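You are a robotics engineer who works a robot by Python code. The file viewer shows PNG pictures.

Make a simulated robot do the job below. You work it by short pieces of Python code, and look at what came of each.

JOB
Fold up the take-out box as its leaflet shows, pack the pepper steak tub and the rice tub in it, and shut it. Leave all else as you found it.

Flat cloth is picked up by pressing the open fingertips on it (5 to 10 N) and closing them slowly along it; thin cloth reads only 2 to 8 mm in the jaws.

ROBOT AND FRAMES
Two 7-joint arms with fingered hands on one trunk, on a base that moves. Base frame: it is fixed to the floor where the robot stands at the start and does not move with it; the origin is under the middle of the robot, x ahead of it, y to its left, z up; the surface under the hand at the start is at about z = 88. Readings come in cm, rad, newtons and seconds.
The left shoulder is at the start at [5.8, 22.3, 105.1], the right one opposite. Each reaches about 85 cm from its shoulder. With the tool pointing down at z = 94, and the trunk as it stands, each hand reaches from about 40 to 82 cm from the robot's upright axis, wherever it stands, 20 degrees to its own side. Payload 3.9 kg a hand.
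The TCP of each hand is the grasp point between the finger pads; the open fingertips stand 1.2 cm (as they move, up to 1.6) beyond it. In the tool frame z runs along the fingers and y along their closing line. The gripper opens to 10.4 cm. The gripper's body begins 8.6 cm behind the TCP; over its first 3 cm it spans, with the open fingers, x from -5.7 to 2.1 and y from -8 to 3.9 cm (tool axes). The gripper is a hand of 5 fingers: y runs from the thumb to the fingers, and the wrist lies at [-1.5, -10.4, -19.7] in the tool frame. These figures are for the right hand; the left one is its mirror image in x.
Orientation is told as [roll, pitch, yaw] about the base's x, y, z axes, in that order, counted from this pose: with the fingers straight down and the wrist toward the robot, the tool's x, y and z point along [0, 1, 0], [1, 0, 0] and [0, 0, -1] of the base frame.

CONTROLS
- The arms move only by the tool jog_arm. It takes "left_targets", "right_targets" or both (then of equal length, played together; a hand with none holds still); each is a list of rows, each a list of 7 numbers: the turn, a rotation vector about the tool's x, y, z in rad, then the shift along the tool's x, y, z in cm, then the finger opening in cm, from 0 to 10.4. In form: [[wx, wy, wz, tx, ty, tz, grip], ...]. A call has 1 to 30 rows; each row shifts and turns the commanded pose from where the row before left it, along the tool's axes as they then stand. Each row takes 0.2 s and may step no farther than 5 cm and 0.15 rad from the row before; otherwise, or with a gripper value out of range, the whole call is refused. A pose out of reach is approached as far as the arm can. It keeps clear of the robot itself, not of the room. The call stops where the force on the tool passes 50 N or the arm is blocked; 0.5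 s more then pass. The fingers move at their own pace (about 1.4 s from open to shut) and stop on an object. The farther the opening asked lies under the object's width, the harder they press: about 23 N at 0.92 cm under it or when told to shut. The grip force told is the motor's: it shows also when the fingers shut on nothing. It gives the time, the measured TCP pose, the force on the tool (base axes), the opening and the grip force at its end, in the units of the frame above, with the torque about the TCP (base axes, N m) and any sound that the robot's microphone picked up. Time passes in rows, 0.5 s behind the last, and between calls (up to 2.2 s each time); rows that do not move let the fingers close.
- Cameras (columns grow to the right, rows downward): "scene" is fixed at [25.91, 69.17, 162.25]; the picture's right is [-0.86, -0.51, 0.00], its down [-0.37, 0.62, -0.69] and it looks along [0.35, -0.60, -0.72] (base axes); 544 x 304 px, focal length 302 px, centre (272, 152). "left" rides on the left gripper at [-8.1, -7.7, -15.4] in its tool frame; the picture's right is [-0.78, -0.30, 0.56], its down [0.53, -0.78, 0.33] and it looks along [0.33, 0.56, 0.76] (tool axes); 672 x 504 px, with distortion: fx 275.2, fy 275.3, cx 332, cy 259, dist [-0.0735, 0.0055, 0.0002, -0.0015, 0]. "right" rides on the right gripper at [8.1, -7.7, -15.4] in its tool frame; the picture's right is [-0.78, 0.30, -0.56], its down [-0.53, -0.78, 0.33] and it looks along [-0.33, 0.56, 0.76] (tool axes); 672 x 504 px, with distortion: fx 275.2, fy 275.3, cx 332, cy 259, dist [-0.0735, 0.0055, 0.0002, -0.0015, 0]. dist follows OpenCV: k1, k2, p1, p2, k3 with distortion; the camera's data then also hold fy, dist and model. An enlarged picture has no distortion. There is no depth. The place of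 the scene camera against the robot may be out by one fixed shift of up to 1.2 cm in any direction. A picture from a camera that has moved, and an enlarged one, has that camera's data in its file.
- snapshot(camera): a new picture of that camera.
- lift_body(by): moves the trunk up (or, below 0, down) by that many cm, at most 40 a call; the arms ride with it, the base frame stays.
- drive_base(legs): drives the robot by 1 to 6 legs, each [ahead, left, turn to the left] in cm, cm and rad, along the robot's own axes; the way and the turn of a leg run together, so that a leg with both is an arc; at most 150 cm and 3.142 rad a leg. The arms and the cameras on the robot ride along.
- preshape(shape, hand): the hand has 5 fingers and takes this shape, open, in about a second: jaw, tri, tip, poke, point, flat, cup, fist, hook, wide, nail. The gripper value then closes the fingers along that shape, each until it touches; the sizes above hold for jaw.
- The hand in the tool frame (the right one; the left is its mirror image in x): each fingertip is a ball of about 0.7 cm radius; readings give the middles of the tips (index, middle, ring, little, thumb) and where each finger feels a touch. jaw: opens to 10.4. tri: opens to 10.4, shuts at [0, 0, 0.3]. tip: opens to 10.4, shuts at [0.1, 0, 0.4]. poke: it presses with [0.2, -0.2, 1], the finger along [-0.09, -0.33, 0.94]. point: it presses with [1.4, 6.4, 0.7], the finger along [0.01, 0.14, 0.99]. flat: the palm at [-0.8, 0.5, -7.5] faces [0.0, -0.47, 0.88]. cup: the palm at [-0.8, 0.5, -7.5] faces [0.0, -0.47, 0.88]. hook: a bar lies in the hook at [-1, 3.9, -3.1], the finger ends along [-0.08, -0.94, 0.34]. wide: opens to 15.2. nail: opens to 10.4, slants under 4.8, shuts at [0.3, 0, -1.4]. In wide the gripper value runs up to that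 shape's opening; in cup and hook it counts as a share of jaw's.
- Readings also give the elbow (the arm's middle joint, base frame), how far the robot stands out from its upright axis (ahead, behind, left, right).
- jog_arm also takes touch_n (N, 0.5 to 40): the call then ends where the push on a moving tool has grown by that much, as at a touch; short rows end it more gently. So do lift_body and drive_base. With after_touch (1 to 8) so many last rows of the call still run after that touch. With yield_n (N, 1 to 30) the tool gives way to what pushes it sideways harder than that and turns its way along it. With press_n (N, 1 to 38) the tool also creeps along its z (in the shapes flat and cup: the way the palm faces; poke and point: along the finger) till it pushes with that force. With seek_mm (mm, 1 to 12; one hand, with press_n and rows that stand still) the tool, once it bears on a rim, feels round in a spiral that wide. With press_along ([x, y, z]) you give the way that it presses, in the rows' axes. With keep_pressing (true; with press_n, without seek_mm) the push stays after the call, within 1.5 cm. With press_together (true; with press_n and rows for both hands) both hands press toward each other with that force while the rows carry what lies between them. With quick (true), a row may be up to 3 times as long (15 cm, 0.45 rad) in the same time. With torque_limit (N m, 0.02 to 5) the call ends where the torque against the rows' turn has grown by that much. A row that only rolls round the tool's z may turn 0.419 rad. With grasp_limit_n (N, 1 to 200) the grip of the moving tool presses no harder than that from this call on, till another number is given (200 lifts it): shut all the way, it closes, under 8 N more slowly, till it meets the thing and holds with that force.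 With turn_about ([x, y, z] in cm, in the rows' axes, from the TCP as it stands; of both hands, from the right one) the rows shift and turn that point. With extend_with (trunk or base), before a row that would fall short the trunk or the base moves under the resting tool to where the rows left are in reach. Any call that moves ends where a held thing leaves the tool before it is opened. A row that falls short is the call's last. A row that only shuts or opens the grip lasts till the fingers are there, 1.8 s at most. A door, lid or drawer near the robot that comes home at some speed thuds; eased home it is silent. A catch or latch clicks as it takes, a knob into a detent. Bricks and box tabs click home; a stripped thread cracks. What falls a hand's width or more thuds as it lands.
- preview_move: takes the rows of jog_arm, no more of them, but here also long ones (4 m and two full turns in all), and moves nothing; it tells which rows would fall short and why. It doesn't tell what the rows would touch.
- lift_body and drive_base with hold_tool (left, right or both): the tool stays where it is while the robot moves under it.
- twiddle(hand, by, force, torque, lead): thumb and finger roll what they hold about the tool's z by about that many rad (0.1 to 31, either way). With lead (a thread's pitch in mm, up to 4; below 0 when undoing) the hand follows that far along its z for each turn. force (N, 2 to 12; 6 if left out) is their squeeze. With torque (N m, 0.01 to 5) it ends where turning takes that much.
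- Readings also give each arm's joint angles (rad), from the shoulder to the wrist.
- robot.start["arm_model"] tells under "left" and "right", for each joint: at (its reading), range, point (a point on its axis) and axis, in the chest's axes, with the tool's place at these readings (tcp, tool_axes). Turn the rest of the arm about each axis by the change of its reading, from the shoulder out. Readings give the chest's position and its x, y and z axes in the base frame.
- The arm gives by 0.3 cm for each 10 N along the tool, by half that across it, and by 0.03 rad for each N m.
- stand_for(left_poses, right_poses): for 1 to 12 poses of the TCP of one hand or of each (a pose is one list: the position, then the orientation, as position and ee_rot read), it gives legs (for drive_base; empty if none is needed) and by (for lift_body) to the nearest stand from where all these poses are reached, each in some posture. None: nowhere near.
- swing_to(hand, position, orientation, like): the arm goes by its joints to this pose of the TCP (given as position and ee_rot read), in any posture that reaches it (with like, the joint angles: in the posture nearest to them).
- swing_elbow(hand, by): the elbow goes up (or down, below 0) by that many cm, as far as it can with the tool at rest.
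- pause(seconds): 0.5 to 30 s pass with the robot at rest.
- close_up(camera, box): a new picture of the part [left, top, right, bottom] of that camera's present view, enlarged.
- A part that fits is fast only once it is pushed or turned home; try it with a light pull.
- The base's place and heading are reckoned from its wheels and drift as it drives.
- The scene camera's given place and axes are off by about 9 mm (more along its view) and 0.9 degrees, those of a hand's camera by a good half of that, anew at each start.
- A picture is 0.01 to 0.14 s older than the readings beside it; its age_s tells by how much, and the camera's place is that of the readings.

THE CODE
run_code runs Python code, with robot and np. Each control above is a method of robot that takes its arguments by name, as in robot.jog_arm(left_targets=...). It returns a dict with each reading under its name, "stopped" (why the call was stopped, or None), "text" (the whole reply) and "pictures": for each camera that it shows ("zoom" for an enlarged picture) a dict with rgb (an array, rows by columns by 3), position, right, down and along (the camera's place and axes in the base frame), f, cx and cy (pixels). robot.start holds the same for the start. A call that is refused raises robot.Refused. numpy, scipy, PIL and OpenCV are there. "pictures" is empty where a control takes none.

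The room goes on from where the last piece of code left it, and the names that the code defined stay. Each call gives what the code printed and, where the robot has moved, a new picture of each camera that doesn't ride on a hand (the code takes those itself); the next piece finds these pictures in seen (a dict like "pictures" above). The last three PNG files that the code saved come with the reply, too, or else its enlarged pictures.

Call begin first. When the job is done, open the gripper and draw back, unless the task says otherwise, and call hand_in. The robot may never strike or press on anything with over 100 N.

Request:
begin()

```text
The code runs in /workdir/runs/start0.
t: 0.0
left_position: [42.41, 19.84, 106.24]
left_ee_rot: [-0.002, 0.001, 0.0]
left_contact_force: [-0.2, -0.1, 0.1]
left_torque: [-0.02, -0.03, 0.0]
left_width: 10.37
left_grip_force: 0.0
left_shape: jaw
left_fingertips: [[-0.6, 5.74, 0.31], [1.07, 5.91, 0.37], [2.8, 6.0, 0.12], [4.28, 5.68, -1.96], [0.05, -5.96, 0.19]]
left_joint angles: [1.815, 0.831, -0.834, 2.157, 1.4, -2.012, 1.147]
left_elbow: [28.78, 45.53, 108.33]
right_position: [53.98, -12.64, 109.79]
right_ee_rot: [0.0, 0.0, 0.0]
right_contact_force: [-0.4, -0.5, -0.3]
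right_torque: [-0.03, 0.01, 0.01]
right_width: 10.33
right_grip_force: 0.0
right_shape: jaw
right_fingertips: [[0.6, 5.81, 0.24], [-1.13, 5.89, 0.43], [-2.81, 5.96, -0.05], [-4.26, 5.7, -1.93], [0.03, -5.93, 0.21]]
right_joint angles: [1.957, 0.525, -1.058, 1.655, -1.929, 1.871, -2.162]
right_elbow: [34.07, -37.17, 112.25]
trunk travel left (down, up): [-17.5, 21.6]
robot x, y, heading: [0.14, -0.16, 0.001]
stands out: [61.6, 42.3, 53.2, 44.9]
chest position: [1.93, -0.02, 105.59]
chest axes: [[0.9857, -0.0001, -0.1686], [0.0, 1.0, -0.0005], [0.1686, 0.0005, 0.9857]]
at 0 s; pictures: scene
```

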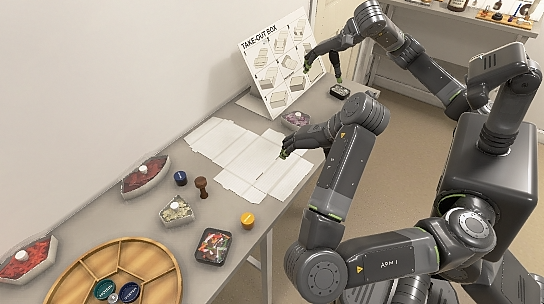

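```python
from PIL import Image
import os
print(os.getcwd())
def save(p,name):
    Image.fromarray(np.asarray(p['rgb']).astype('uint8')).save(name)
r=robot.close_up(camera='scene',box=[230,0,340,125]); save(r['pictures']['zoom'],'a.png'); print(r['text'])
r=robot.snapshot(camera='left'); save(r['pictures']['left'],'b.png'); print(r['text'])
r=robot.snapshot(camera='right'); save(r['pictures']['right'],'c.png')
print({k:v for k,v in r['pictures']['right'].items() if k!='rgb'})
print(robot.start.keys()); print(robot.start['arm_model'])
```

```text
/workdir/runs/start0
2.43 times; it has an f, cx and cy of its own
taken
{'position': array([ 46.4 ,  -4.63, 125.16]), 'right': array([ 0.2965, -0.7751,  0.5579]), 'down': array([-0.7772, -0.5353, -0.3307]), 'along': array([ 0.555 , -0.3356, -0.7612]), 'f': 275.2, 'cx': 332.0, 'cy': 259.0, 'fy': 275.3, 'dist': array([-0.0735,  0.0055,  0.0002, -0.0015,  0.    ]), 'model': 'radial', 'age_s': 0.085}
dict_keys(['stopped', 'text', 't', 'left_position', 'left_ee_rot', 'left_contact_force', 'left_torque', 'left_width', 'left_grip_force', 'left_shape', 'left_fingertips', 'left_joint angles', 'left_elbow', 'right_position', 'right_ee_rot', 'right_contact_force', 'right_torque', 'right_width', 'right_grip_force', 'right_shape', 'right_fingertips', 'right_joint angles', 'right_elbow', 'trunk travel left (down, up)', 'robot x, y, heading', 'stands out', 'chest position', 'chest axes', 'pictures', 'arm_model'])
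{'left': {'at': [1.81479, 0.83113, -0.83339, 2.15635, 1.40028, -2.01167, 1.14633], 'range': [[-1.15192, 2.96706], [-0.40143, 2.56563], [-2.56563, 2.56563], [0.03491, 2.51327], [-2.86234, 2.86234], [-2.00713, 2.00713], [-3.00197, 3.00197]], 'point': [[3.77, 15.31, 0.04], [3.77, 22.26, 0.05], [10.19, 29.52, 1.66], [25.92, 45.46, 7.01], [26.87, 38.16, 13.6], [25.73, 21.21, 25.18], [29.73, 21.21, 21.41]], 'axis': [[0.0001, -1.0, -0.0005], [-0.2436, -0.0005, 0.9699], [-0.6537, -0.7387, -0.1645], [0.662, -0.4528, -0.5972], [0.0557, 0.8244, -0.5633], [-0.6242, -0.4116, -0.6641], [-0.7285, -0.0004, 0.685]], 'slides': [False, False, False, False, False, False, False], 'tcp': [39.37, 19.72, 7.51], 'tool_axes': [[-0.0001, 1.0, 0.0005], [0.9855, 0.0, 0.1696], [0.1696, 0.0005, -0.9855]]}, 'right': {'at': [1.95721, 0.52587, -1.05715, 1.6551, -1.92911, 1.87029, -2.16281], 'range': [[-1.15192, 2.96706], [-0.40143, 2.56563], [-2.56563, 2.56563], [0.03491, 2.51327], [-2.86234, 2.86234], [-2.00713, 2.00713], [-3.00197, 3.00197]], 'point': [[3.77, -15.4, 0.03], [3.77, -22.35, 0.03], [11.64, -27.29, 3.24], [30.44, -37.29, 11.99], [33.52, -30.5, 18.47], [36.61, -14.2, 30.62], [40.62, -14.2, 26.85]], 'axis': [[0.0001, -1.0, -0.0005], [0.3787, 0.0004, -0.9255], [0.8005, -0.502, 0.3273], [-0.5581, -0.4254, 0.7125], [0.1503, 0.7926, 0.5909], [-0.5684, 0.5583, -0.6043], [0.7285, 0.0003, -0.685]], 'slides': [False, False, False, False, False, False, False], 'tcp': [50.25, -12.69, 12.95], 'tool_axes': [[0.0, 1.0, 0.0005], [0.9855, -0.0001, 0.1696], [0.1696, 0.0005, -0.9855]]}}
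at 0 s; pictures: a.png, b.png, c.png
```

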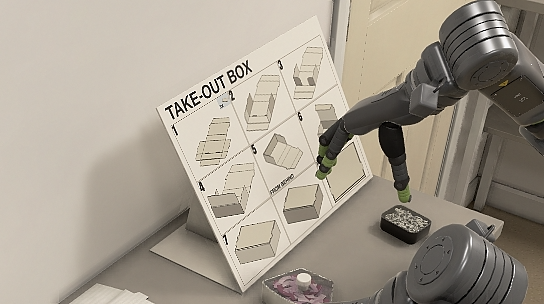

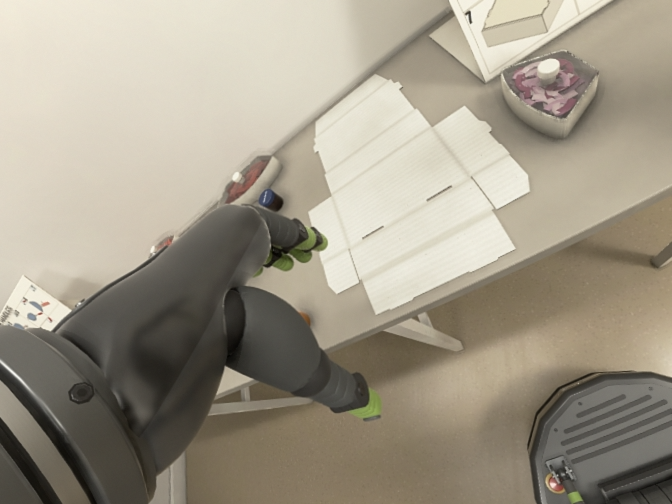

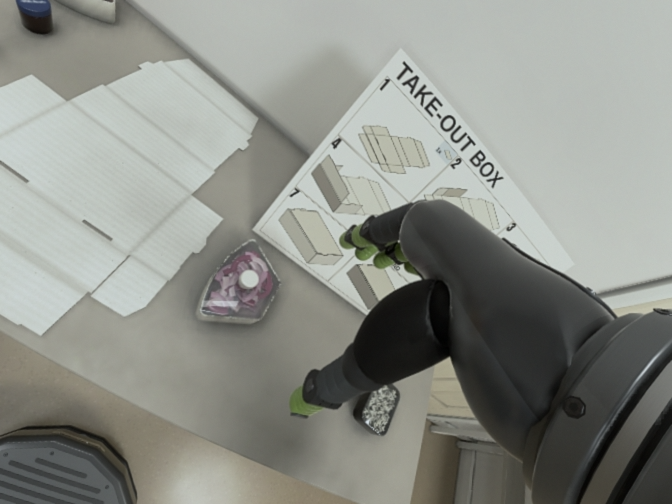

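```python
import cv2, time
from scipy.spatial.transform import Rotation as Rot
np.set_printoptions(precision=2,suppress=True,linewidth=150)
R0=np.array([[0,1,0],[1,0,0],[0,0,-1.]]).T
def e2R(e): return Rot.from_euler('xyz',e).as_matrix()@R0
def R2e(R): return Rot.from_matrix(R@R0.T).as_euler('xyz')
def ray(p,u,v):
    if 'dist' in p and p['dist'] is not None and np.any(p['dist']):
        K=np.array([[p['f'],0,p['cx']],[0,p.get('fy',p['f']),p['cy']],[0,0,1.]])
        x,y=cv2.undistortPointsIter(np.array([[[u,v]]],float),K,np.array(p['dist'],float),None,None,(3,50,1e-8))[0,0]
    else:
        x=(u-p['cx'])/p['f']; y=(v-p['cy'])/p.get('fy',p['f'])
    d=np.array(p['right'])*x+np.array(p['down'])*y+np.array(p['along'])
    return np.array(p['position'],float),d/np.linalg.norm(d)
def onz(p,u,v,z):
    o,d=ray(p,u,v); return o+d*(z-o[2])/d[2]
def proj(p,X):
    X=np.atleast_2d(np.array(X,float))-np.array(p['position'])
    x=X@np.array(p['right']);y=X@np.array(p['down']);z=X@np.array(p['along'])
    x=x/z;y=y/z
    if 'dist' in p and p['dist'] is not None and np.any(p['dist']):
        k1,k2,p1,p2,k3=p['dist']; r2=x*x+y*y; s=1+k1*r2+k2*r2*r2+k3*r2**3
        x,y=x*s+2*p1*x*y+p2*(r2+2*x*x), y*s+p1*(r2+2*y*y)+2*p2*x*y
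    return np.stack([x*p['f']+p['cx'],y*p.get('fy',p['f'])+p['cy']],1)
def tri(obs):
    A=np.zeros((3,3));b=np.zeros(3)
    for p,u,v in obs:
        o,d=ray(p,u,v);M=np.eye(3)-np.outer(d,d);A+=M;b+=M@o
    X=np.linalg.solve(A,b)
    return X,[float(np.linalg.norm(np.cross(X-ray(p,u,v)[0],ray(p,u,v)[1]))) for p,u,v in obs]
def snap(c,name=None):
    p=robot.snapshot(camera=c)['pictures'][c]
    if name: save(p,name)
    return p
def zoom(c,box,name=None):
    p=robot.close_up(camera=c,box=[int(b) for b in box])['pictures']['zoom']
    if name: save(p,name)
    return p
def ortho(p,z,x0,x1,y0,y1,s=12,name=None,grid=5):
    # top view: up = +x, left = +y
    H=int((x1-x0)*s);W=int((y1-y0)*s)
    xs=x1-(np.arange(H)+.5)/s; ys=y1-(np.arange(W)+.5)/s
    XX,YY=np.meshgrid(xs,ys,indexing='ij')
    P=np.stack([XX.ravel(),YY.ravel(),np.full(XX.size,z)],1)
    uv=proj(p,P).reshape(H,W,2).astype(np.float32)
    im=cv2.remap(np.ascontiguousarray(np.asarray(p['rgb']).astype('uint8')),uv[...,0],uv[...,1],cv2.INTER_CUBIC)
    if grid:
        for x in np.arange(np.ceil(x0/grid)*grid,x1,grid):
            r=int((x1-x)*s); cv2.line(im,(0,r),(8,r),(255,0,0),1); cv2.putText(im,'%g'%x,(10,r+4),0,.4,(255,0,0),1)
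            for y in np.arange(np.ceil(y0/grid)*grid,y1,grid):
                cv2.circle(im,(int((y1-y)*s),r),1,(255,0,0),-1)
        for y in np.arange(np.ceil(y0/grid)*grid,y1,grid):
            c=int((y1-y)*s); cv2.line(im,(c,0),(c,8),(255,0,0),1); cv2.putText(im,'%g'%y,(c-8,20),0,.4,(255,0,0),1)
    if name: Image.fromarray(im).save(name)
    return im
L0=snap('left');R0p=snap('right');S0=snap('scene')
zoom('scene',[0,130,280,304],'a.png')
zoom('scene',[170,80,380,215],'b.png')
ortho(L0,88,35,95,-35,35,name='c.png');
```

```text
at 0 s; pictures: a.png, b.png, c.png
```

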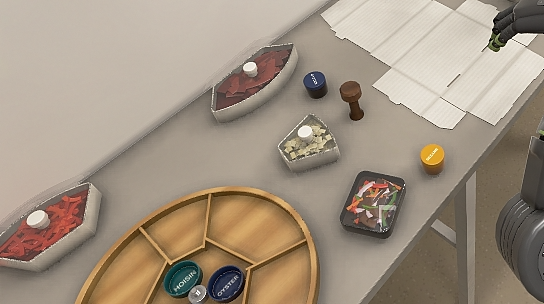

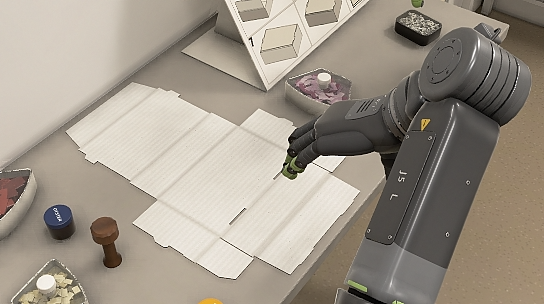

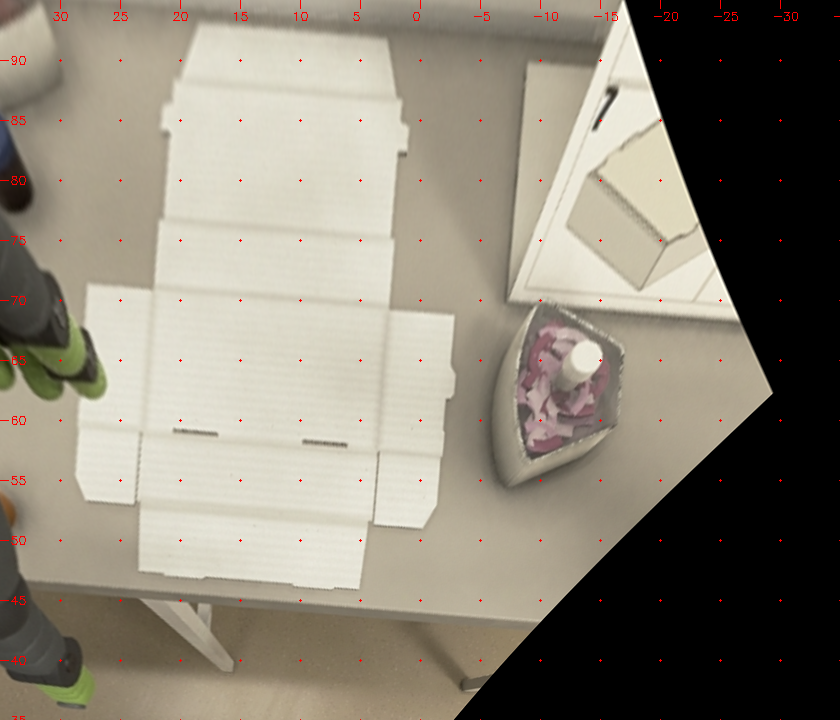

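```python
ST=dict(robot.start)
GR={'left':10.4,'right':10.4}
def upd(r):
    for k,v in r.items():
        if k not in('pictures',): ST[k]=v
    return r
def pose(h): return np.array(ST[h+'_position'],float), e2R(ST[h+'_ee_rot'])
def rep(r=None,hs=('left','right')):
    r=r or ST
    s='t=%.1f'%r['t']+(' STOP:%s'%r['stopped'] if r.get('stopped') else '')
    for h in hs:
        s+='\n  %s p=%s e=%s F=%s w=%.2f g=%.1f'%(h,np.array(r[h+'_position']),np.round(r[h+'_ee_rot'],3).tolist(),np.array(r[h+'_contact_force']),r[h+'_width'],r[h+'_grip_force'])
    known=('t:','left_position','left_ee_rot','left_contact','left_torque','left_width','left_grip_force','left_shape','left_fingertips','left_joint','left_elbow','right_position','right_ee_rot','right_contact','right_torque','right_width','right_grip_force','right_shape','right_fingertips','right_joint','right_elbow','trunk travel','robot x','stands out','chest ')
    for l in r['text'].split('\n'):
        if l.strip() and not l.startswith(known): s+='\n  | '+l
    print(s)
def mkrows(h,wps,step=3.0,rstep=0.12,start=None):
    # wps: list of (pos,R,grip[,n])
    p,R=start or pose(h); rows=[]; g0=GR[h]
    for w in wps:
        p1=p if w[0] is None else np.array(w[0],float); R1=R if w[1] is None else w[1]
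        g1=g0 if len(w)<3 or w[2] is None else w[2]
        rv=Rot.from_matrix(R.T@R1).as_rotvec()
        n=max(1,int(np.ceil(np.linalg.norm(p1-p)/step-1e-6)),int(np.ceil(np.linalg.norm(rv)/rstep-1e-6)))
        if len(w)>3: n=w[3]
        for i in range(n):
            Ri=R@Rot.from_rotvec(rv*i/n).as_matrix()
            rows.append(list(rv/n)+list(Ri.T@(p1-p)/n)+[float(g1)])
        p,R,g0=p1,R1,g1
    return [[float(x) for x in r] for r in rows]
def go(h,wps,step=3.0,rstep=0.12,quiet=False,**kw):
    rows=mkrows(h,wps,step,rstep)
    for i in range(0,len(rows),30):
        r=upd(robot.jog_arm(**{h+'_targets':rows[i:i+30]},**kw))
        GR[h]=rows[i:i+30][-1][6]
        if r['stopped']: break
    if not quiet: rep(r,(h,))
    return r
def prev(h,wps):
    rows=mkrows(h,wps,step=20,rstep=0.5)
    r=robot.preview_move(**{h+'_targets':rows}); print(r['text']); return r
r=go('right',[([50,-26,114],e2R([0,-0.3,-0.15]))])
print(r['text'])
P=snap('right','a.png')
```

```text
t=2.2
  right p=[ 49.47 -26.06 114.01] e=[-0.001, -0.301, -0.146] F=[ 0.3 -0.6 -0.1] w=10.33 g=0.0
  | right joints allow a turn about the tool's z of: [2.443, -0.698]
t: 2.2
left_position: [42.29, 19.68, 106.25]
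left_ee_rot: [-0.002, 0.001, 0.0]
left_contact_force: [-0.2, -0.1, 0.4]
left_torque: [-0.02, 0.03, 0.02]
left_width: 10.37
left_grip_force: 0.2
left_shape: jaw
left_fingertips: [[-0.6, 5.74, 0.31], [1.07, 5.91, 0.37], [2.8, 6.0, 0.12], [4.28, 5.68, -1.96], [0.05, -5.96, 0.19]]
left_joint angles: [1.819, 0.829, -0.833, 2.152, 1.401, -2.014, 1.145]
left_elbow: [28.93, 45.36, 107.97]
right_position: [49.47, -26.06, 114.01]
right_ee_rot: [-0.001, -0.301, -0.146]
right_contact_force: [0.3, -0.6, -0.1]
right_torque: [-0.02, 0.0, 0.0]
right_width: 10.33
right_grip_force: 0.0
right_shape: jaw
right_fingertips: [[0.6, 5.81, 0.24], [-1.13, 5.89, 0.43], [-2.81, 5.96, -0.05], [-4.26, 5.7, -1.93], [0.03, -5.93, 0.21]]
right_joint angles: [2.08, 0.969, -1.082, 2.005, -1.953, 1.778, -2.131]
right_elbow: [24.64, -48.42, 112.41]
right joints allow a turn about the tool's z of: [2.443, -0.698]
trunk travel left (down, up): [-17.5, 21.6]
robot x, y, heading: [0.14, -0.16, 0.001]
stands out: [56.4, 42.4, 53.1, 55.9]
chest position: [2.04, 0.03, 105.54]
chest axes: [[0.9855, 0.0, -0.1698], [0.0, 1.0, 0.0002], [0.1698, -0.0002, 0.9855]]
at 2 s; pictures: scene, a.png
```

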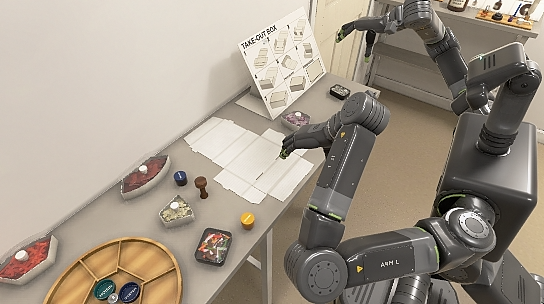

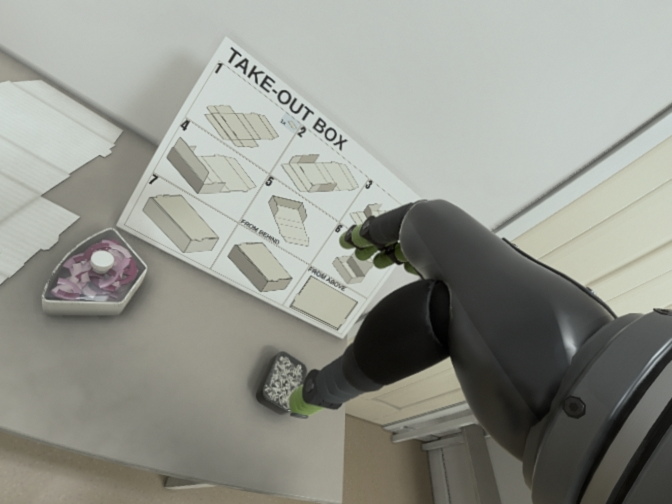

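```python
r=go('right',[([54,-35,112],e2R([0,-0.35,-0.25]))])
P=snap('right','a.png')
zoom('right',[50,0,400,320],'b.png');
```

```text
t=4.1
  right p=[ 54.33 -34.64 112.2 ] e=[-0.002, -0.347, -0.251] F=[ 0.6  0.3 -0.2] w=10.35 g=0.1
  | right joints allow a turn about the tool's z of: [2.443, -0.524]
at 4 s; pictures: scene, a.png, b.png
```

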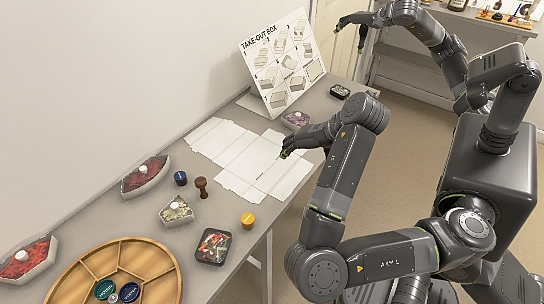

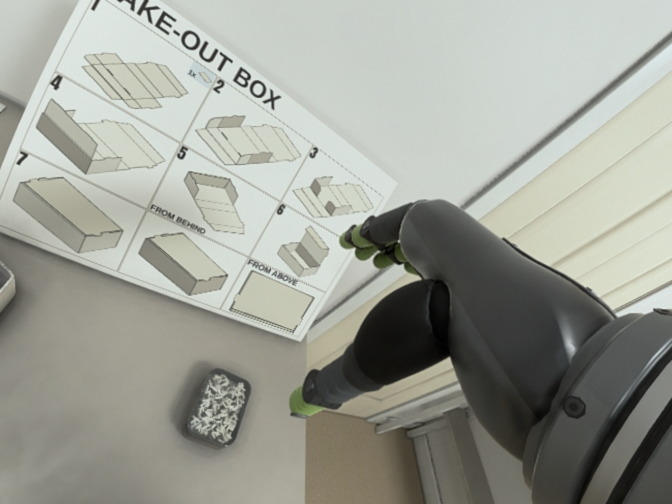

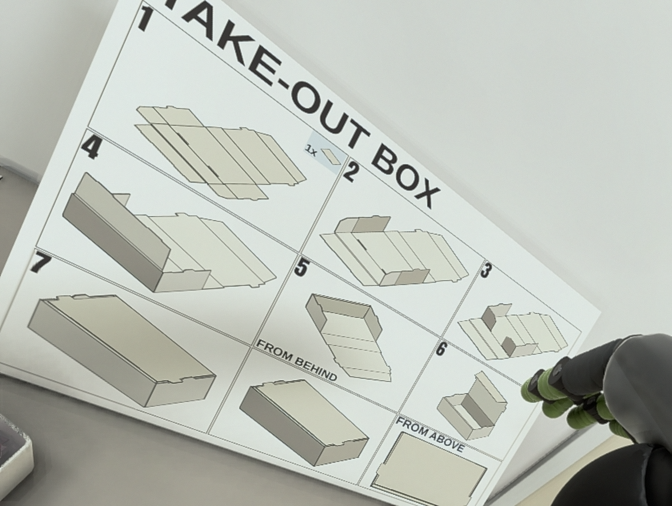

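```python
# find leaflet plane by homography from the undistorted zoom, then sample per-panel zooms
Z=zoom('right',[50,0,400,320])
def dirpix(p,u,v): return ray(p,u,v)[1]
# inner grid corners in Z: panel grid coordinates (col,row)
src=np.array([[0,0],[1,0],[2,0],[0,1],[1,1],[2,1],[0,2],[1,2],[2,2],[1,3]],float)
dst=np.array([[143,2],[348,157],[484,257],[88,128],[299,253],[442,338],[37,248],[251,346],[398,413],[207,434]],float)
Hm,_=cv2.findHomography(src,dst)
def panel(c,r,S=520):
    g=np.stack(np.meshgrid(np.linspace(c,c+1,S),np.linspace(r,r+1,int(S*.85))),-1)
    uv=cv2.perspectiveTransform(g.reshape(-1,1,2),Hm).reshape(-1,2)
    D=np.outer((uv[:,0]-Z['cx'])/Z['f'],Z['right'])+np.outer((uv[:,1]-Z['cy'])/Z['f'],Z['down'])+Z['along']
    X=Z['position']+D*30
    q=proj(P,X); lo=q.min(0)-3; hi=q.max(0)+3
    z=zoom('right',[max(0,lo[0]),max(0,lo[1]),hi[0],hi[1]])
    q=proj(z,X).reshape(g.shape).astype(np.float32)
    return cv2.remap(np.ascontiguousarray(z['rgb']),q[...,0],q[...,1],cv2.INTER_CUBIC)
for r_,n in zip(range(3),'abc'):
    Image.fromarray(np.hstack([panel(c,r_) for c in range(3)])).save(n+'.png')
```

```text
at 4 s; pictures: a.png, b.png, c.png
```

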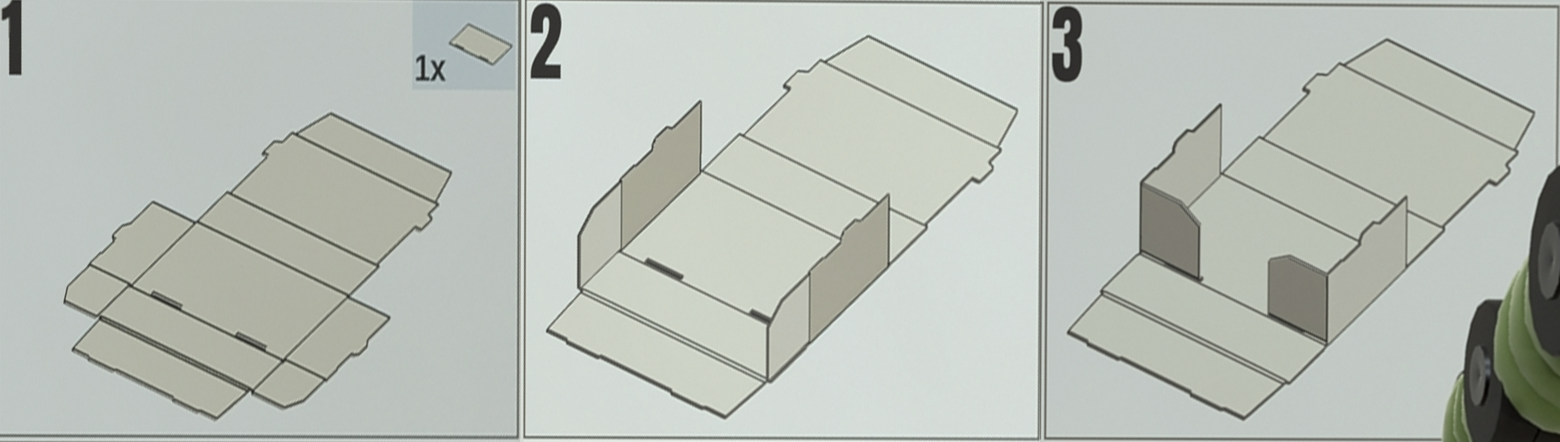

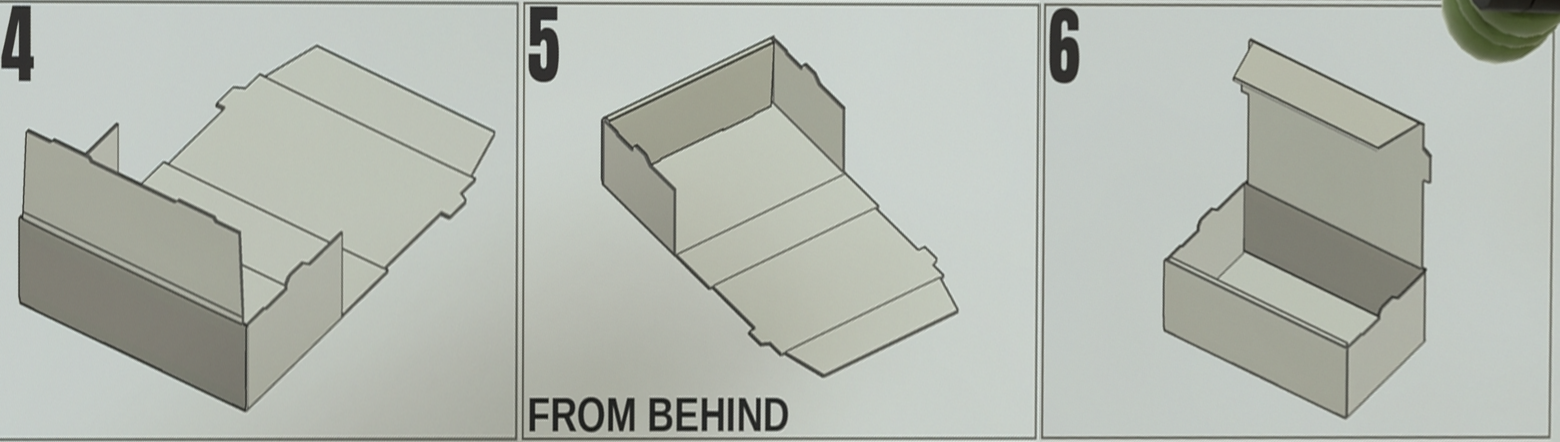

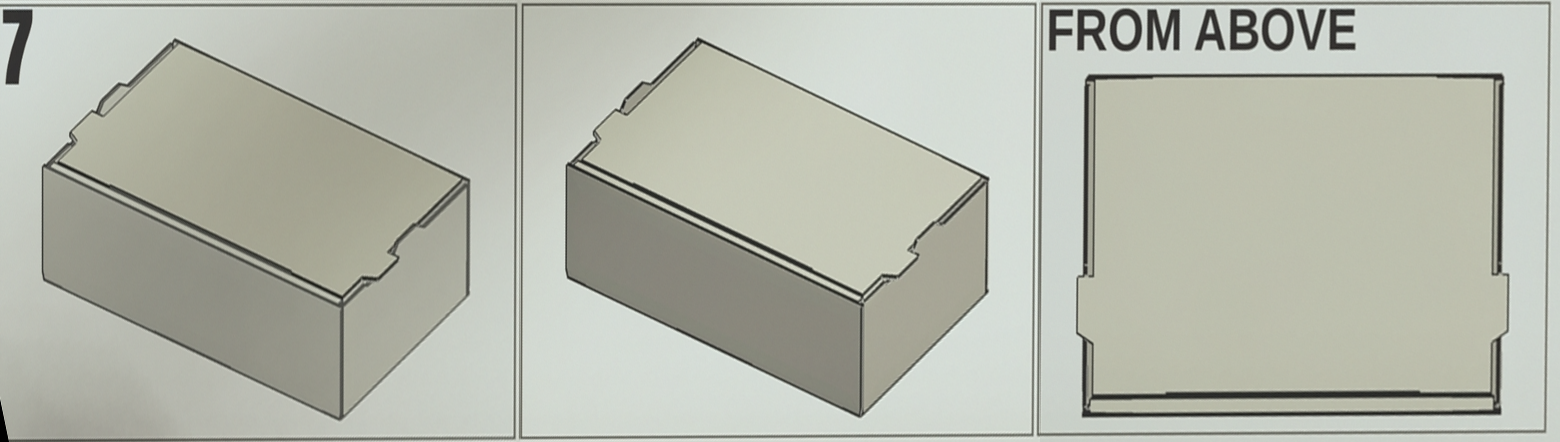

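```python
r=go('right',[([56,-12,112],e2R([0,0,0])),([60,-5,104],e2R([0,0,0]))])
r=go('left',[([58,30,104],e2R([0,0,0]))])
L1=snap('left','a.png');R1=snap('right','b.png')
```

```text
t=7.8
  right p=[ 60.35  -5.34 103.97] e=[0.0, -0.001, -0.006] F=[0.1 0.1 0. ] w=10.35 g=0.0
  | right joints allow a turn about the tool's z of: [1.396, -0.698]
t=10.3
  left p=[ 57.73  29.73 104.22] e=[0.0, -0.001, 0.0] F=[ 0.4 -0.1  0.9] w=10.37 g=0.1
  | left joints allow a turn about the tool's z of: [1.745, -2.094]
at 10 s; pictures: scene, a.png, b.png
```

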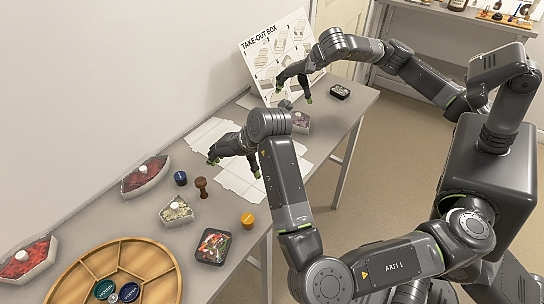

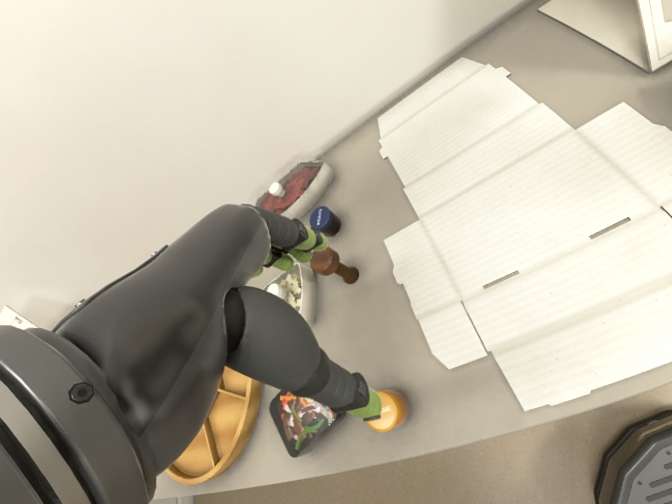

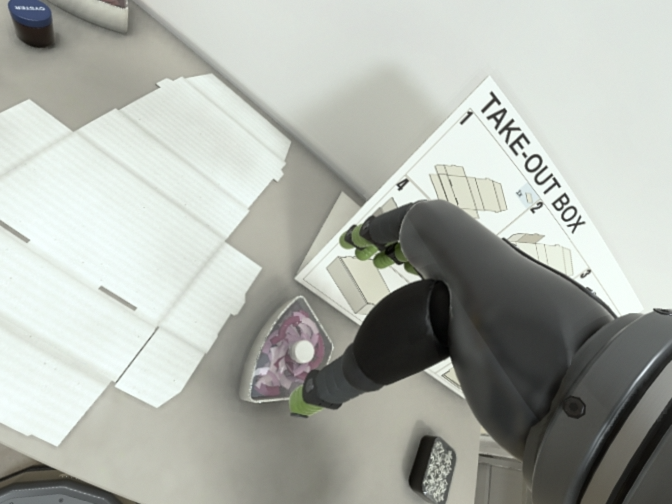

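```python
a=ortho(L1,88,40,95,-10,55,s=14); b=ortho(R1,88,40,95,-25,35,s=14)
Image.fromarray(np.hstack([a,b])).save('a.png')
zoom('left',[370,220,620,420],'b.png')
zoom('right',[30,230,290,450],'c.png');
```

```text
at 10 s; pictures: a.png, b.png, c.png
```

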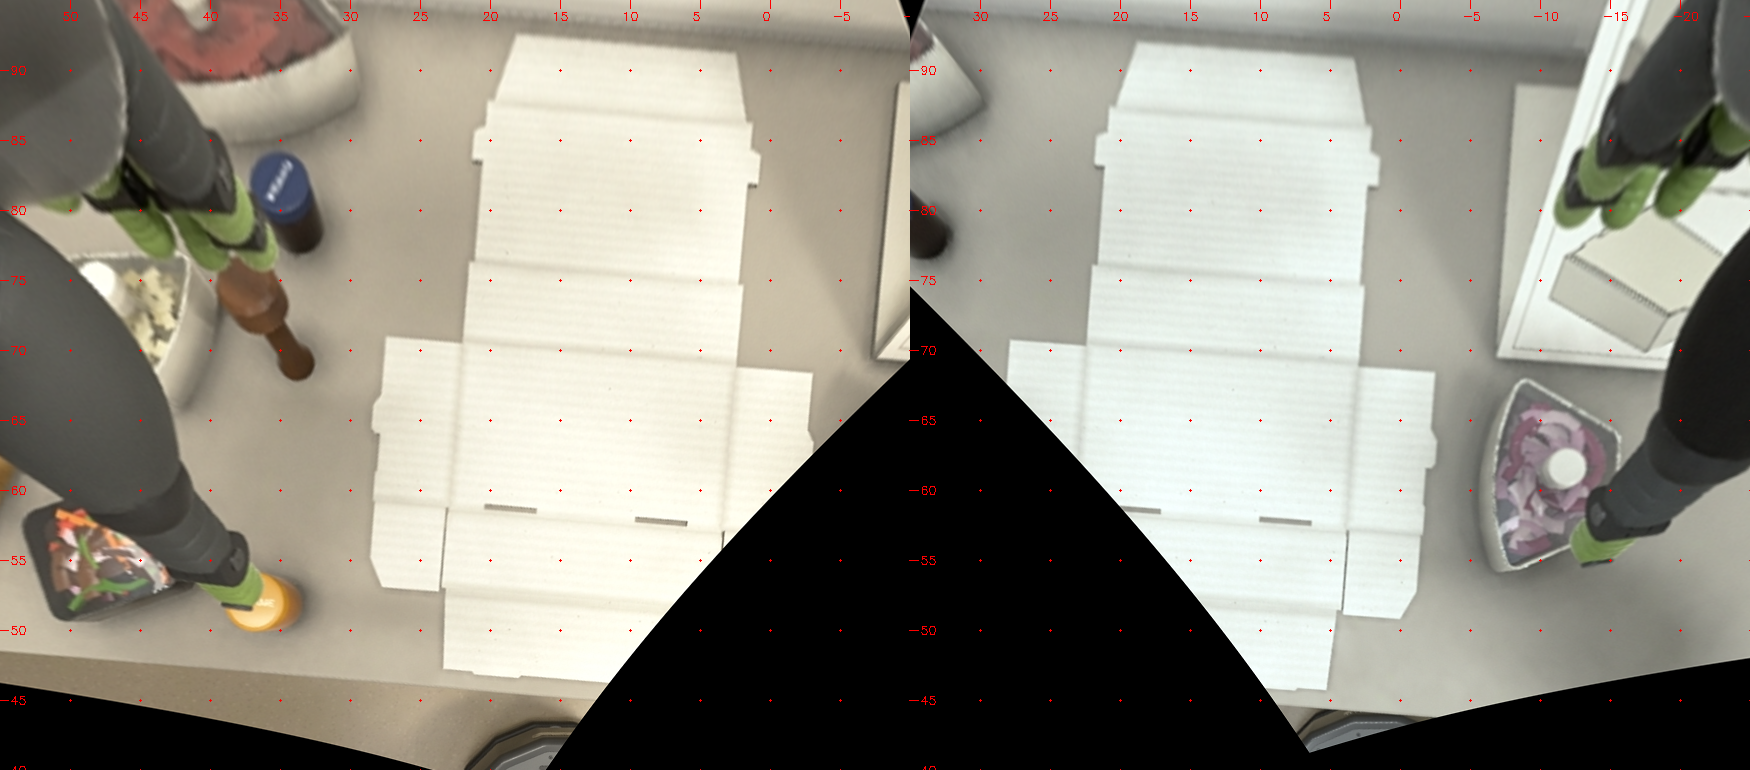

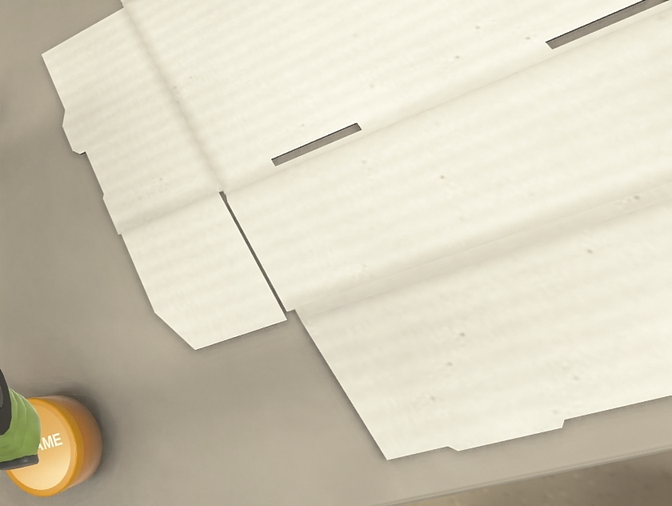

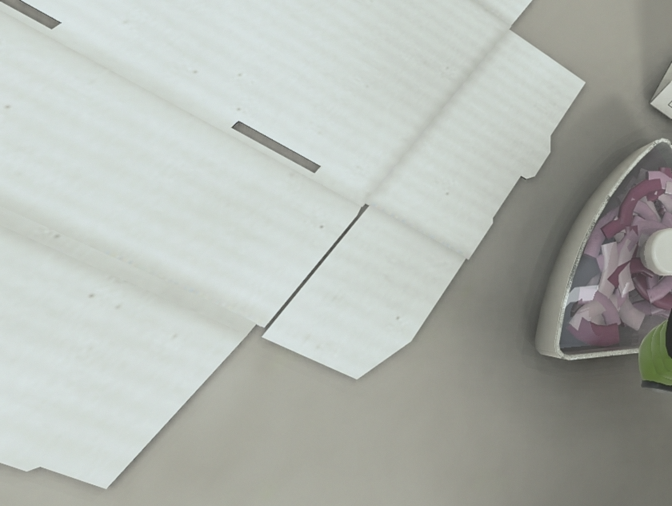

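```python
import datetime; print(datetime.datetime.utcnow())
r=go('right',[([56,2,106],e2R([0,0,0]))],quiet=True)
for sh in ['poke','point','tip','tri','hook','flat','nail']:
    r=upd(robot.preshape(shape=sh,hand='right')); print(sh,r['right_width'],r['right_fingertips'])
for g in [6,4.7,3,1.5,0]:
    r=go('right',[(None,None,g)],quiet=True); print(g,r['right_width'],r['right_fingertips'])
    if g==3:
        L=snap('left','a.png'); 
        q=proj(L,pose('right')[0])[0]; print(q)
        zoom('left',[max(0,q[0]-60),max(0,q[1]-50),min(672,q[0]+60),q[1]+40],'b.png')
        zoom('right',[270,220,410,380],'c.png')
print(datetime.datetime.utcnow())
```

```text
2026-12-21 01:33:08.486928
poke 0.0 [[0.23, 0.2, 0.39], [-0.79, -0.3, -4.29], [-2.51, -0.76, -4.89], [-3.76, -0.89, -5.73], [1.08, 0.01, -3.82]]
point 0.0 [[1.43, 6.73, -0.25], [-0.99, -0.77, -5.47], [-2.5, -0.98, -5.97], [-3.76, -1.08, -6.04], [1.8, 3.31, -2.77]]
tip 9.35 [[-0.03, 5.93, 0.17], [-0.9, -0.41, -4.76], [-2.47, -0.84, -5.73], [-3.63, -1.02, -6.38], [0.08, -5.6, 0.27]]
tri 9.49 [[0.82, 5.89, 0.29], [-0.9, 5.4, 0.39], [-2.55, -0.74, -5.59], [-3.56, -0.81, -6.18], [0.02, -5.92, 0.21]]
hook 3.98 [[0.86, 3.47, -1.49], [-1.01, 4.04, -0.8], [-2.77, 3.35, -1.46], [-4.69, 2.48, -2.9], [4.88, 4.86, -4.17]]
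flat 9.59 [[1.07, 9.28, -2.13], [-1.16, 10.29, -1.58], [-3.27, 9.47, -2.09], [-5.37, 7.03, -3.01], [4.16, 5.59, -4.64]]
nail 9.32 [[-0.01, 5.92, 0.25], [-0.89, -0.33, -4.13], [-2.53, -0.81, -5.04], [-3.74, -0.89, -5.44], [0.74, -5.39, 0.41]]
6 6.04 [[-0.01, 3.49, -0.45], [-0.89, -0.41, -4.72], [-2.51, -0.72, -5.52], [-3.57, -0.82, -6.25], [0.03, -3.54, -0.56]]
4.7 4.58 [[0.11, 2.93, -1.41], [-0.86, -0.3, -4.62], [-2.51, -0.72, -5.52], [-3.57, -0.82, -6.25], [0.1, -3.09, -1.38]]
3 3.08 [[0.15, 2.17, -1.42], [-0.9, -0.47, -4.7], [-2.48, -0.76, -5.47], [-3.57, -0.82, -6.25], [0.18, -2.4, -1.53]]
[1155.62 -160.06]
Traceback (most recent call last):
  File "code8", line 11, in <module>
    zoom('left',[max(0,q[0]-60),max(0,q[1]-50),min(672,q[0]+60),q[1]+40],'b.png')
    ~~~~^^^^^^^^^^^^^^^^^^^^^^^^^^^^^^^^^^^^^^^^^^^^^^^^^^^^^^^^^^^^^^^^^^^^^^^^^
  File "code2", line 37, in zoom
    p=robot.close_up(camera=c,box=[int(b) for b in box])['pictures']['zoom']
      ~~~~~~~~~~~~~~^^^^^^^^^^^^^^^^^^^^^^^^^^^^^^^^^^^^
Refused: 1095 is not a number from 0 to 672
at 24 s; pictures: scene, a.png
```

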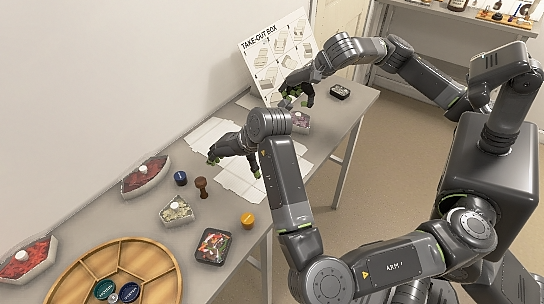

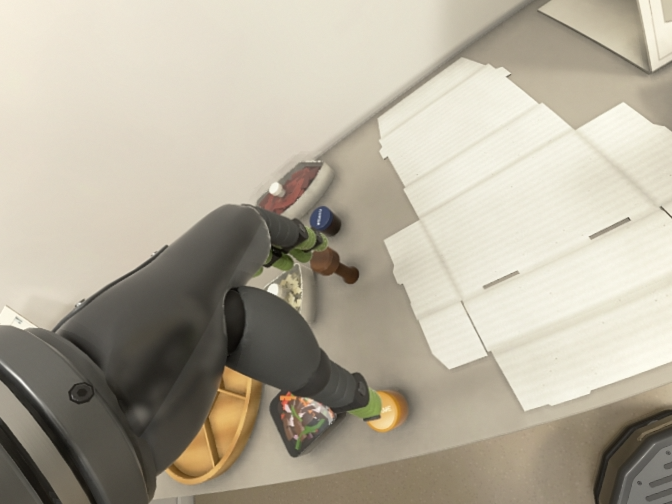

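```python
P=snap('right','a.png')
zoom('right',[270,220,410,380],'b.png')
S=snap('scene'); q=proj(S,pose('right')[0])[0]
zoom('scene',[q[0]-45,q[1]-35,q[0]+45,q[1]+15],'c.png');
```

```text
at 24 s; pictures: a.png, b.png, c.png
```

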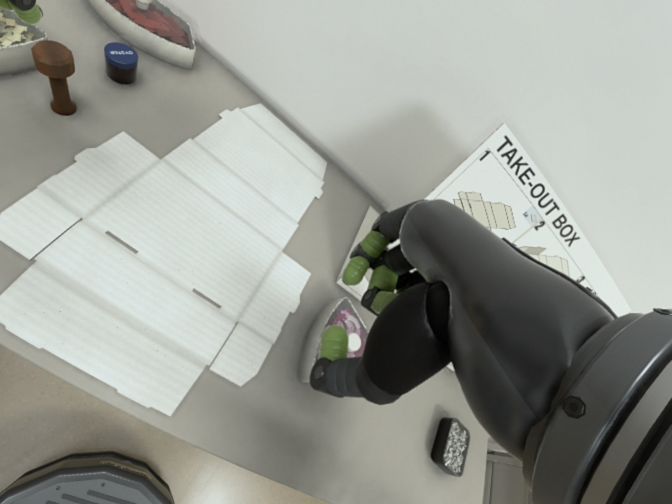

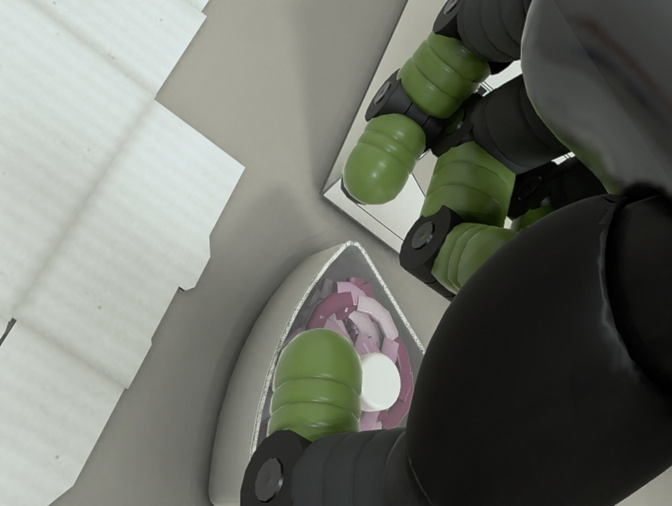

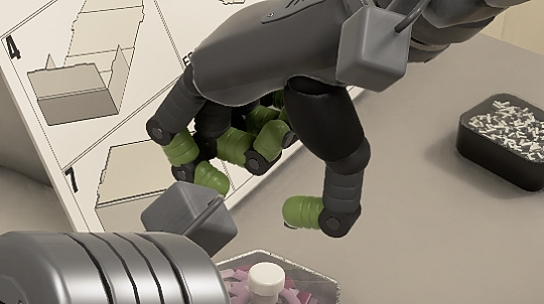

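```python
def shape(h,s):
    r=upd(robot.preshape(shape=s,hand=h)); GR[h]=min(10.4,max(0,r[h+'_width'])) if s not in('jaw','tip','tri','nail','flat','hook','cup') else 10.4
    if s=='wide': GR[h]=15.2
    return r
def tips(h):
    p,R=pose(h); return p+np.array(ST[h+'_fingertips'])@R.T
def touch(h,d,n=2.0,step=0.3,**kw):
    p,R=pose(h); return go(h,[(p+np.array(d,float),R)],step=step,touch_n=n,**kw)
shape('right','poke')
go('right',[([53,-3.5,98],e2R([0,0,0])),([49,-1,91],None)])
r=touch('right',[0,0,-4],n=2,step=0.2); print(tips('right')[0], r['right_fingertips'])
go('right',[(pose('right')[0]+[0,0,3],None),([62,8,91],None)],quiet=True)
r=touch('right',[0,0,-4],n=2,step=0.2); print(tips('right')[0], r['right_fingertips'])
print(r['text'])
P=snap('right','a.png')
```

```text
t=27.6
  right p=[49.27 -0.94 90.64] e=[0.0, -0.005, -0.005] F=[-0.1 -1.  -0.3] w=0.00 g=0.1
  | right joints allow a turn about the tool's z of: [5.236, -1.047]
t=30.2 STOP:stopped in row 11 (right hand): the force on the tool changed by as much as was asked; the commanded pose now lies on the row's line, as far along as the tool got
  right p=[49.   -0.75 89.09] e=[0.0, -0.003, -0.003] F=[-0.1  0.3  0.1] w=0.00 g=0.0
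  | right_touch: [[0.49, 0.28, 1.18], -, -, -, -]
  | right joints allow a turn about the tool's z of: [5.236, -1.047]
  | stopped in row 11 (right hand): the force on the tool changed by as much as was asked; the commanded pose now lies on the row's line, as far along as the tool got
[48.97 -0.54 88.87] [[0.21, -0.03, 0.22], [-0.93, -0.39, -4.69], [-2.5, -0.68, -5.5], [-3.69, -0.82, -6.1], [0.66, -0.31, -4.09]]
t=34.9 STOP:stopped in row 11 (right hand): the force on the tool changed by as much as was asked; the commanded pose now lies on the row's line, as far along as the tool got
  right p=[62.03  8.   89.32] e=[0.002, -0.003, -0.004] F=[1.1 0.5 1.2] w=0.00 g=0.0
  | right_touch: [[0.53, 0.36, 1.06], -, -, -, -]
  | right joints allow a turn about the tool's z of: [0.873, -0.873]
  | stopped in row 11 (right hand): the force on the tool changed by as much as was asked; the commanded pose now lies on the row's line, as far along as the tool got
[62.    8.21 89.1 ] [[0.21, -0.03, 0.22], [-0.93, -0.39, -4.69], [-2.5, -0.68, -5.5], [-3.69, -0.82, -6.1], [0.66, -0.31, -4.09]]
t: 34.9
left_position: [57.78, 29.72, 104.18]
left_ee_rot: [0.0, -0.001, 0.0]
left_contact_force: [0.5, 0.0, 0.5]
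left_torque: [-0.01, 0.01, -0.02]
left_width: 10.37
left_grip_force: 0.2
left_shape: jaw
left_fingertips: [[-0.6, 5.74, 0.31], [1.07, 5.91, 0.37], [2.8, 6.0, 0.12], [4.28, 5.68, -1.96], [0.05, -5.96, 0.19]]
left_joint angles: [1.836, 0.915, -1.105, 1.623, 1.248, -1.606, 0.625]
left_elbow: [26.81, 47.07, 108.18]
right_position: [62.03, 8.0, 89.32]
right_ee_rot: [0.002, -0.003, -0.004]
right_contact_force: [1.1, 0.5, 1.2]
right_torque: [0.01, -0.04, 0.0]
right_width: 0.0
right_grip_force: 0.0
right_shape: poke
right_fingertips: [[0.21, -0.03, 0.22], [-0.93, -0.39, -4.69], [-2.5, -0.68, -5.5], [-3.69, -0.82, -6.1], [0.66, -0.31, -4.09]]
right_touch: [[0.53, 0.36, 1.06], -, -, -, -]
right_joint angles: [1.78, 0.023, -1.513, 1.225, -2.157, 1.41, -1.904]
right_elbow: [38.52, -21.15, 107.04]
right joints allow a turn about the tool's z of: [0.873, -0.873]
trunk travel left (down, up): [-17.7, 21.4]
robot x, y, heading: [0.14, -0.16, 0.001]
stands out: [66.1, 42.2, 55.0, 27.9]
chest position: [2.12, 0.12, 105.94]
chest axes: [[0.9862, -0.0003, -0.1655], [0.0, 1.0, -0.0018], [0.1655, 0.0017, 0.9862]]
stopped in row 11 (right hand): the force on the tool changed by as much as was asked; the commanded pose now lies on the row's line, as far along as the tool got
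at 35 s; pictures: scene, a.png
```

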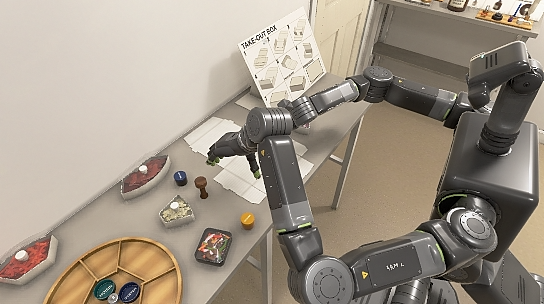

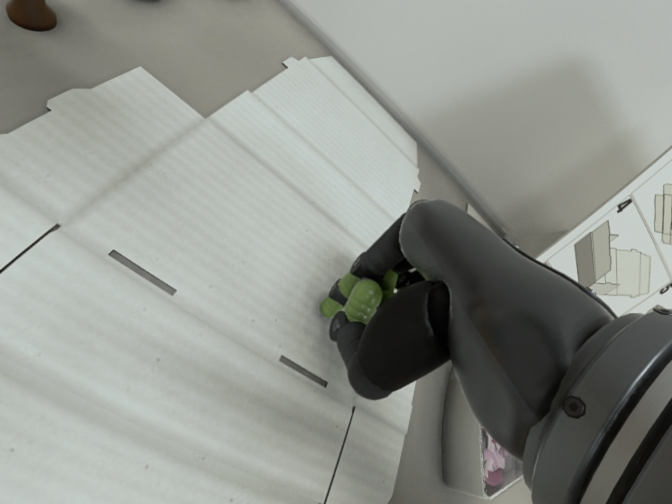

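```python
ZT=87.95
go('right',[(pose('right')[0]+[0,0,4],None),([58,-1,100],None)],quiet=True)
R2=snap('right')
BOX={'c':np.array([63.75,12.9]),'yaw':-0.078}
def Rz(a): return Rot.from_euler('z',a).as_matrix()
def B(u,v,w,b=None):
    b=b or BOX
    return np.array([b['c'][0],b['c'][1],ZT])+Rz(b['yaw'])@np.array([u,v,w],float)
def toB(X,b=None):
    b=b or BOX
    return (np.array(X,float)-np.array([b['c'][0],b['c'][1],ZT]))@Rz(b['yaw'])
def orthoB(p,w,u0,u1,v0,v1,s=20,name=None,grid=2):
    H=int((u1-u0)*s);W=int((v1-v0)*s)
    us=u1-(np.arange(H)+.5)/s; vs=v1-(np.arange(W)+.5)/s
    UU,VV=np.meshgrid(us,vs,indexing='ij')
    Pn=np.stack([UU.ravel(),VV.ravel(),np.full(UU.size,w)],1)@Rz(BOX['yaw']).T+B(0,0,0)
    uv=proj(p,Pn).reshape(H,W,2).astype(np.float32)
    im=cv2.remap(np.ascontiguousarray(np.asarray(p['rgb']).astype('uint8')),uv[...,0],uv[...,1],cv2.INTER_CUBIC)
    for x in np.arange(np.ceil(u0/grid)*grid,u1,grid):
        r=int((u1-x)*s); cv2.putText(im,'%g'%x,(2,r+4),0,.4,(255,0,0),1)
        for y in np.arange(np.ceil(v0/grid)*grid,v1,grid):
            cv2.circle(im,(int((v1-y)*s),r),1,(255,0,0),-1)
    for y in np.arange(np.ceil(v0/grid)*grid,v1,grid):
        c=int((v1-y)*s); cv2.putText(im,'%g'%y,(c-8,12),0,.4,(255,0,0),1)
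    if name: Image.fromarray(im).save(name)
    return im
a=orthoB(L1,0.18,-20,31,-18,18);b=orthoB(R2,0.18,-20,31,-18,18)
Image.fromarray(np.hstack([a,b])).save('a.png')
```

```text
at 37 s; pictures: scene, a.png
```

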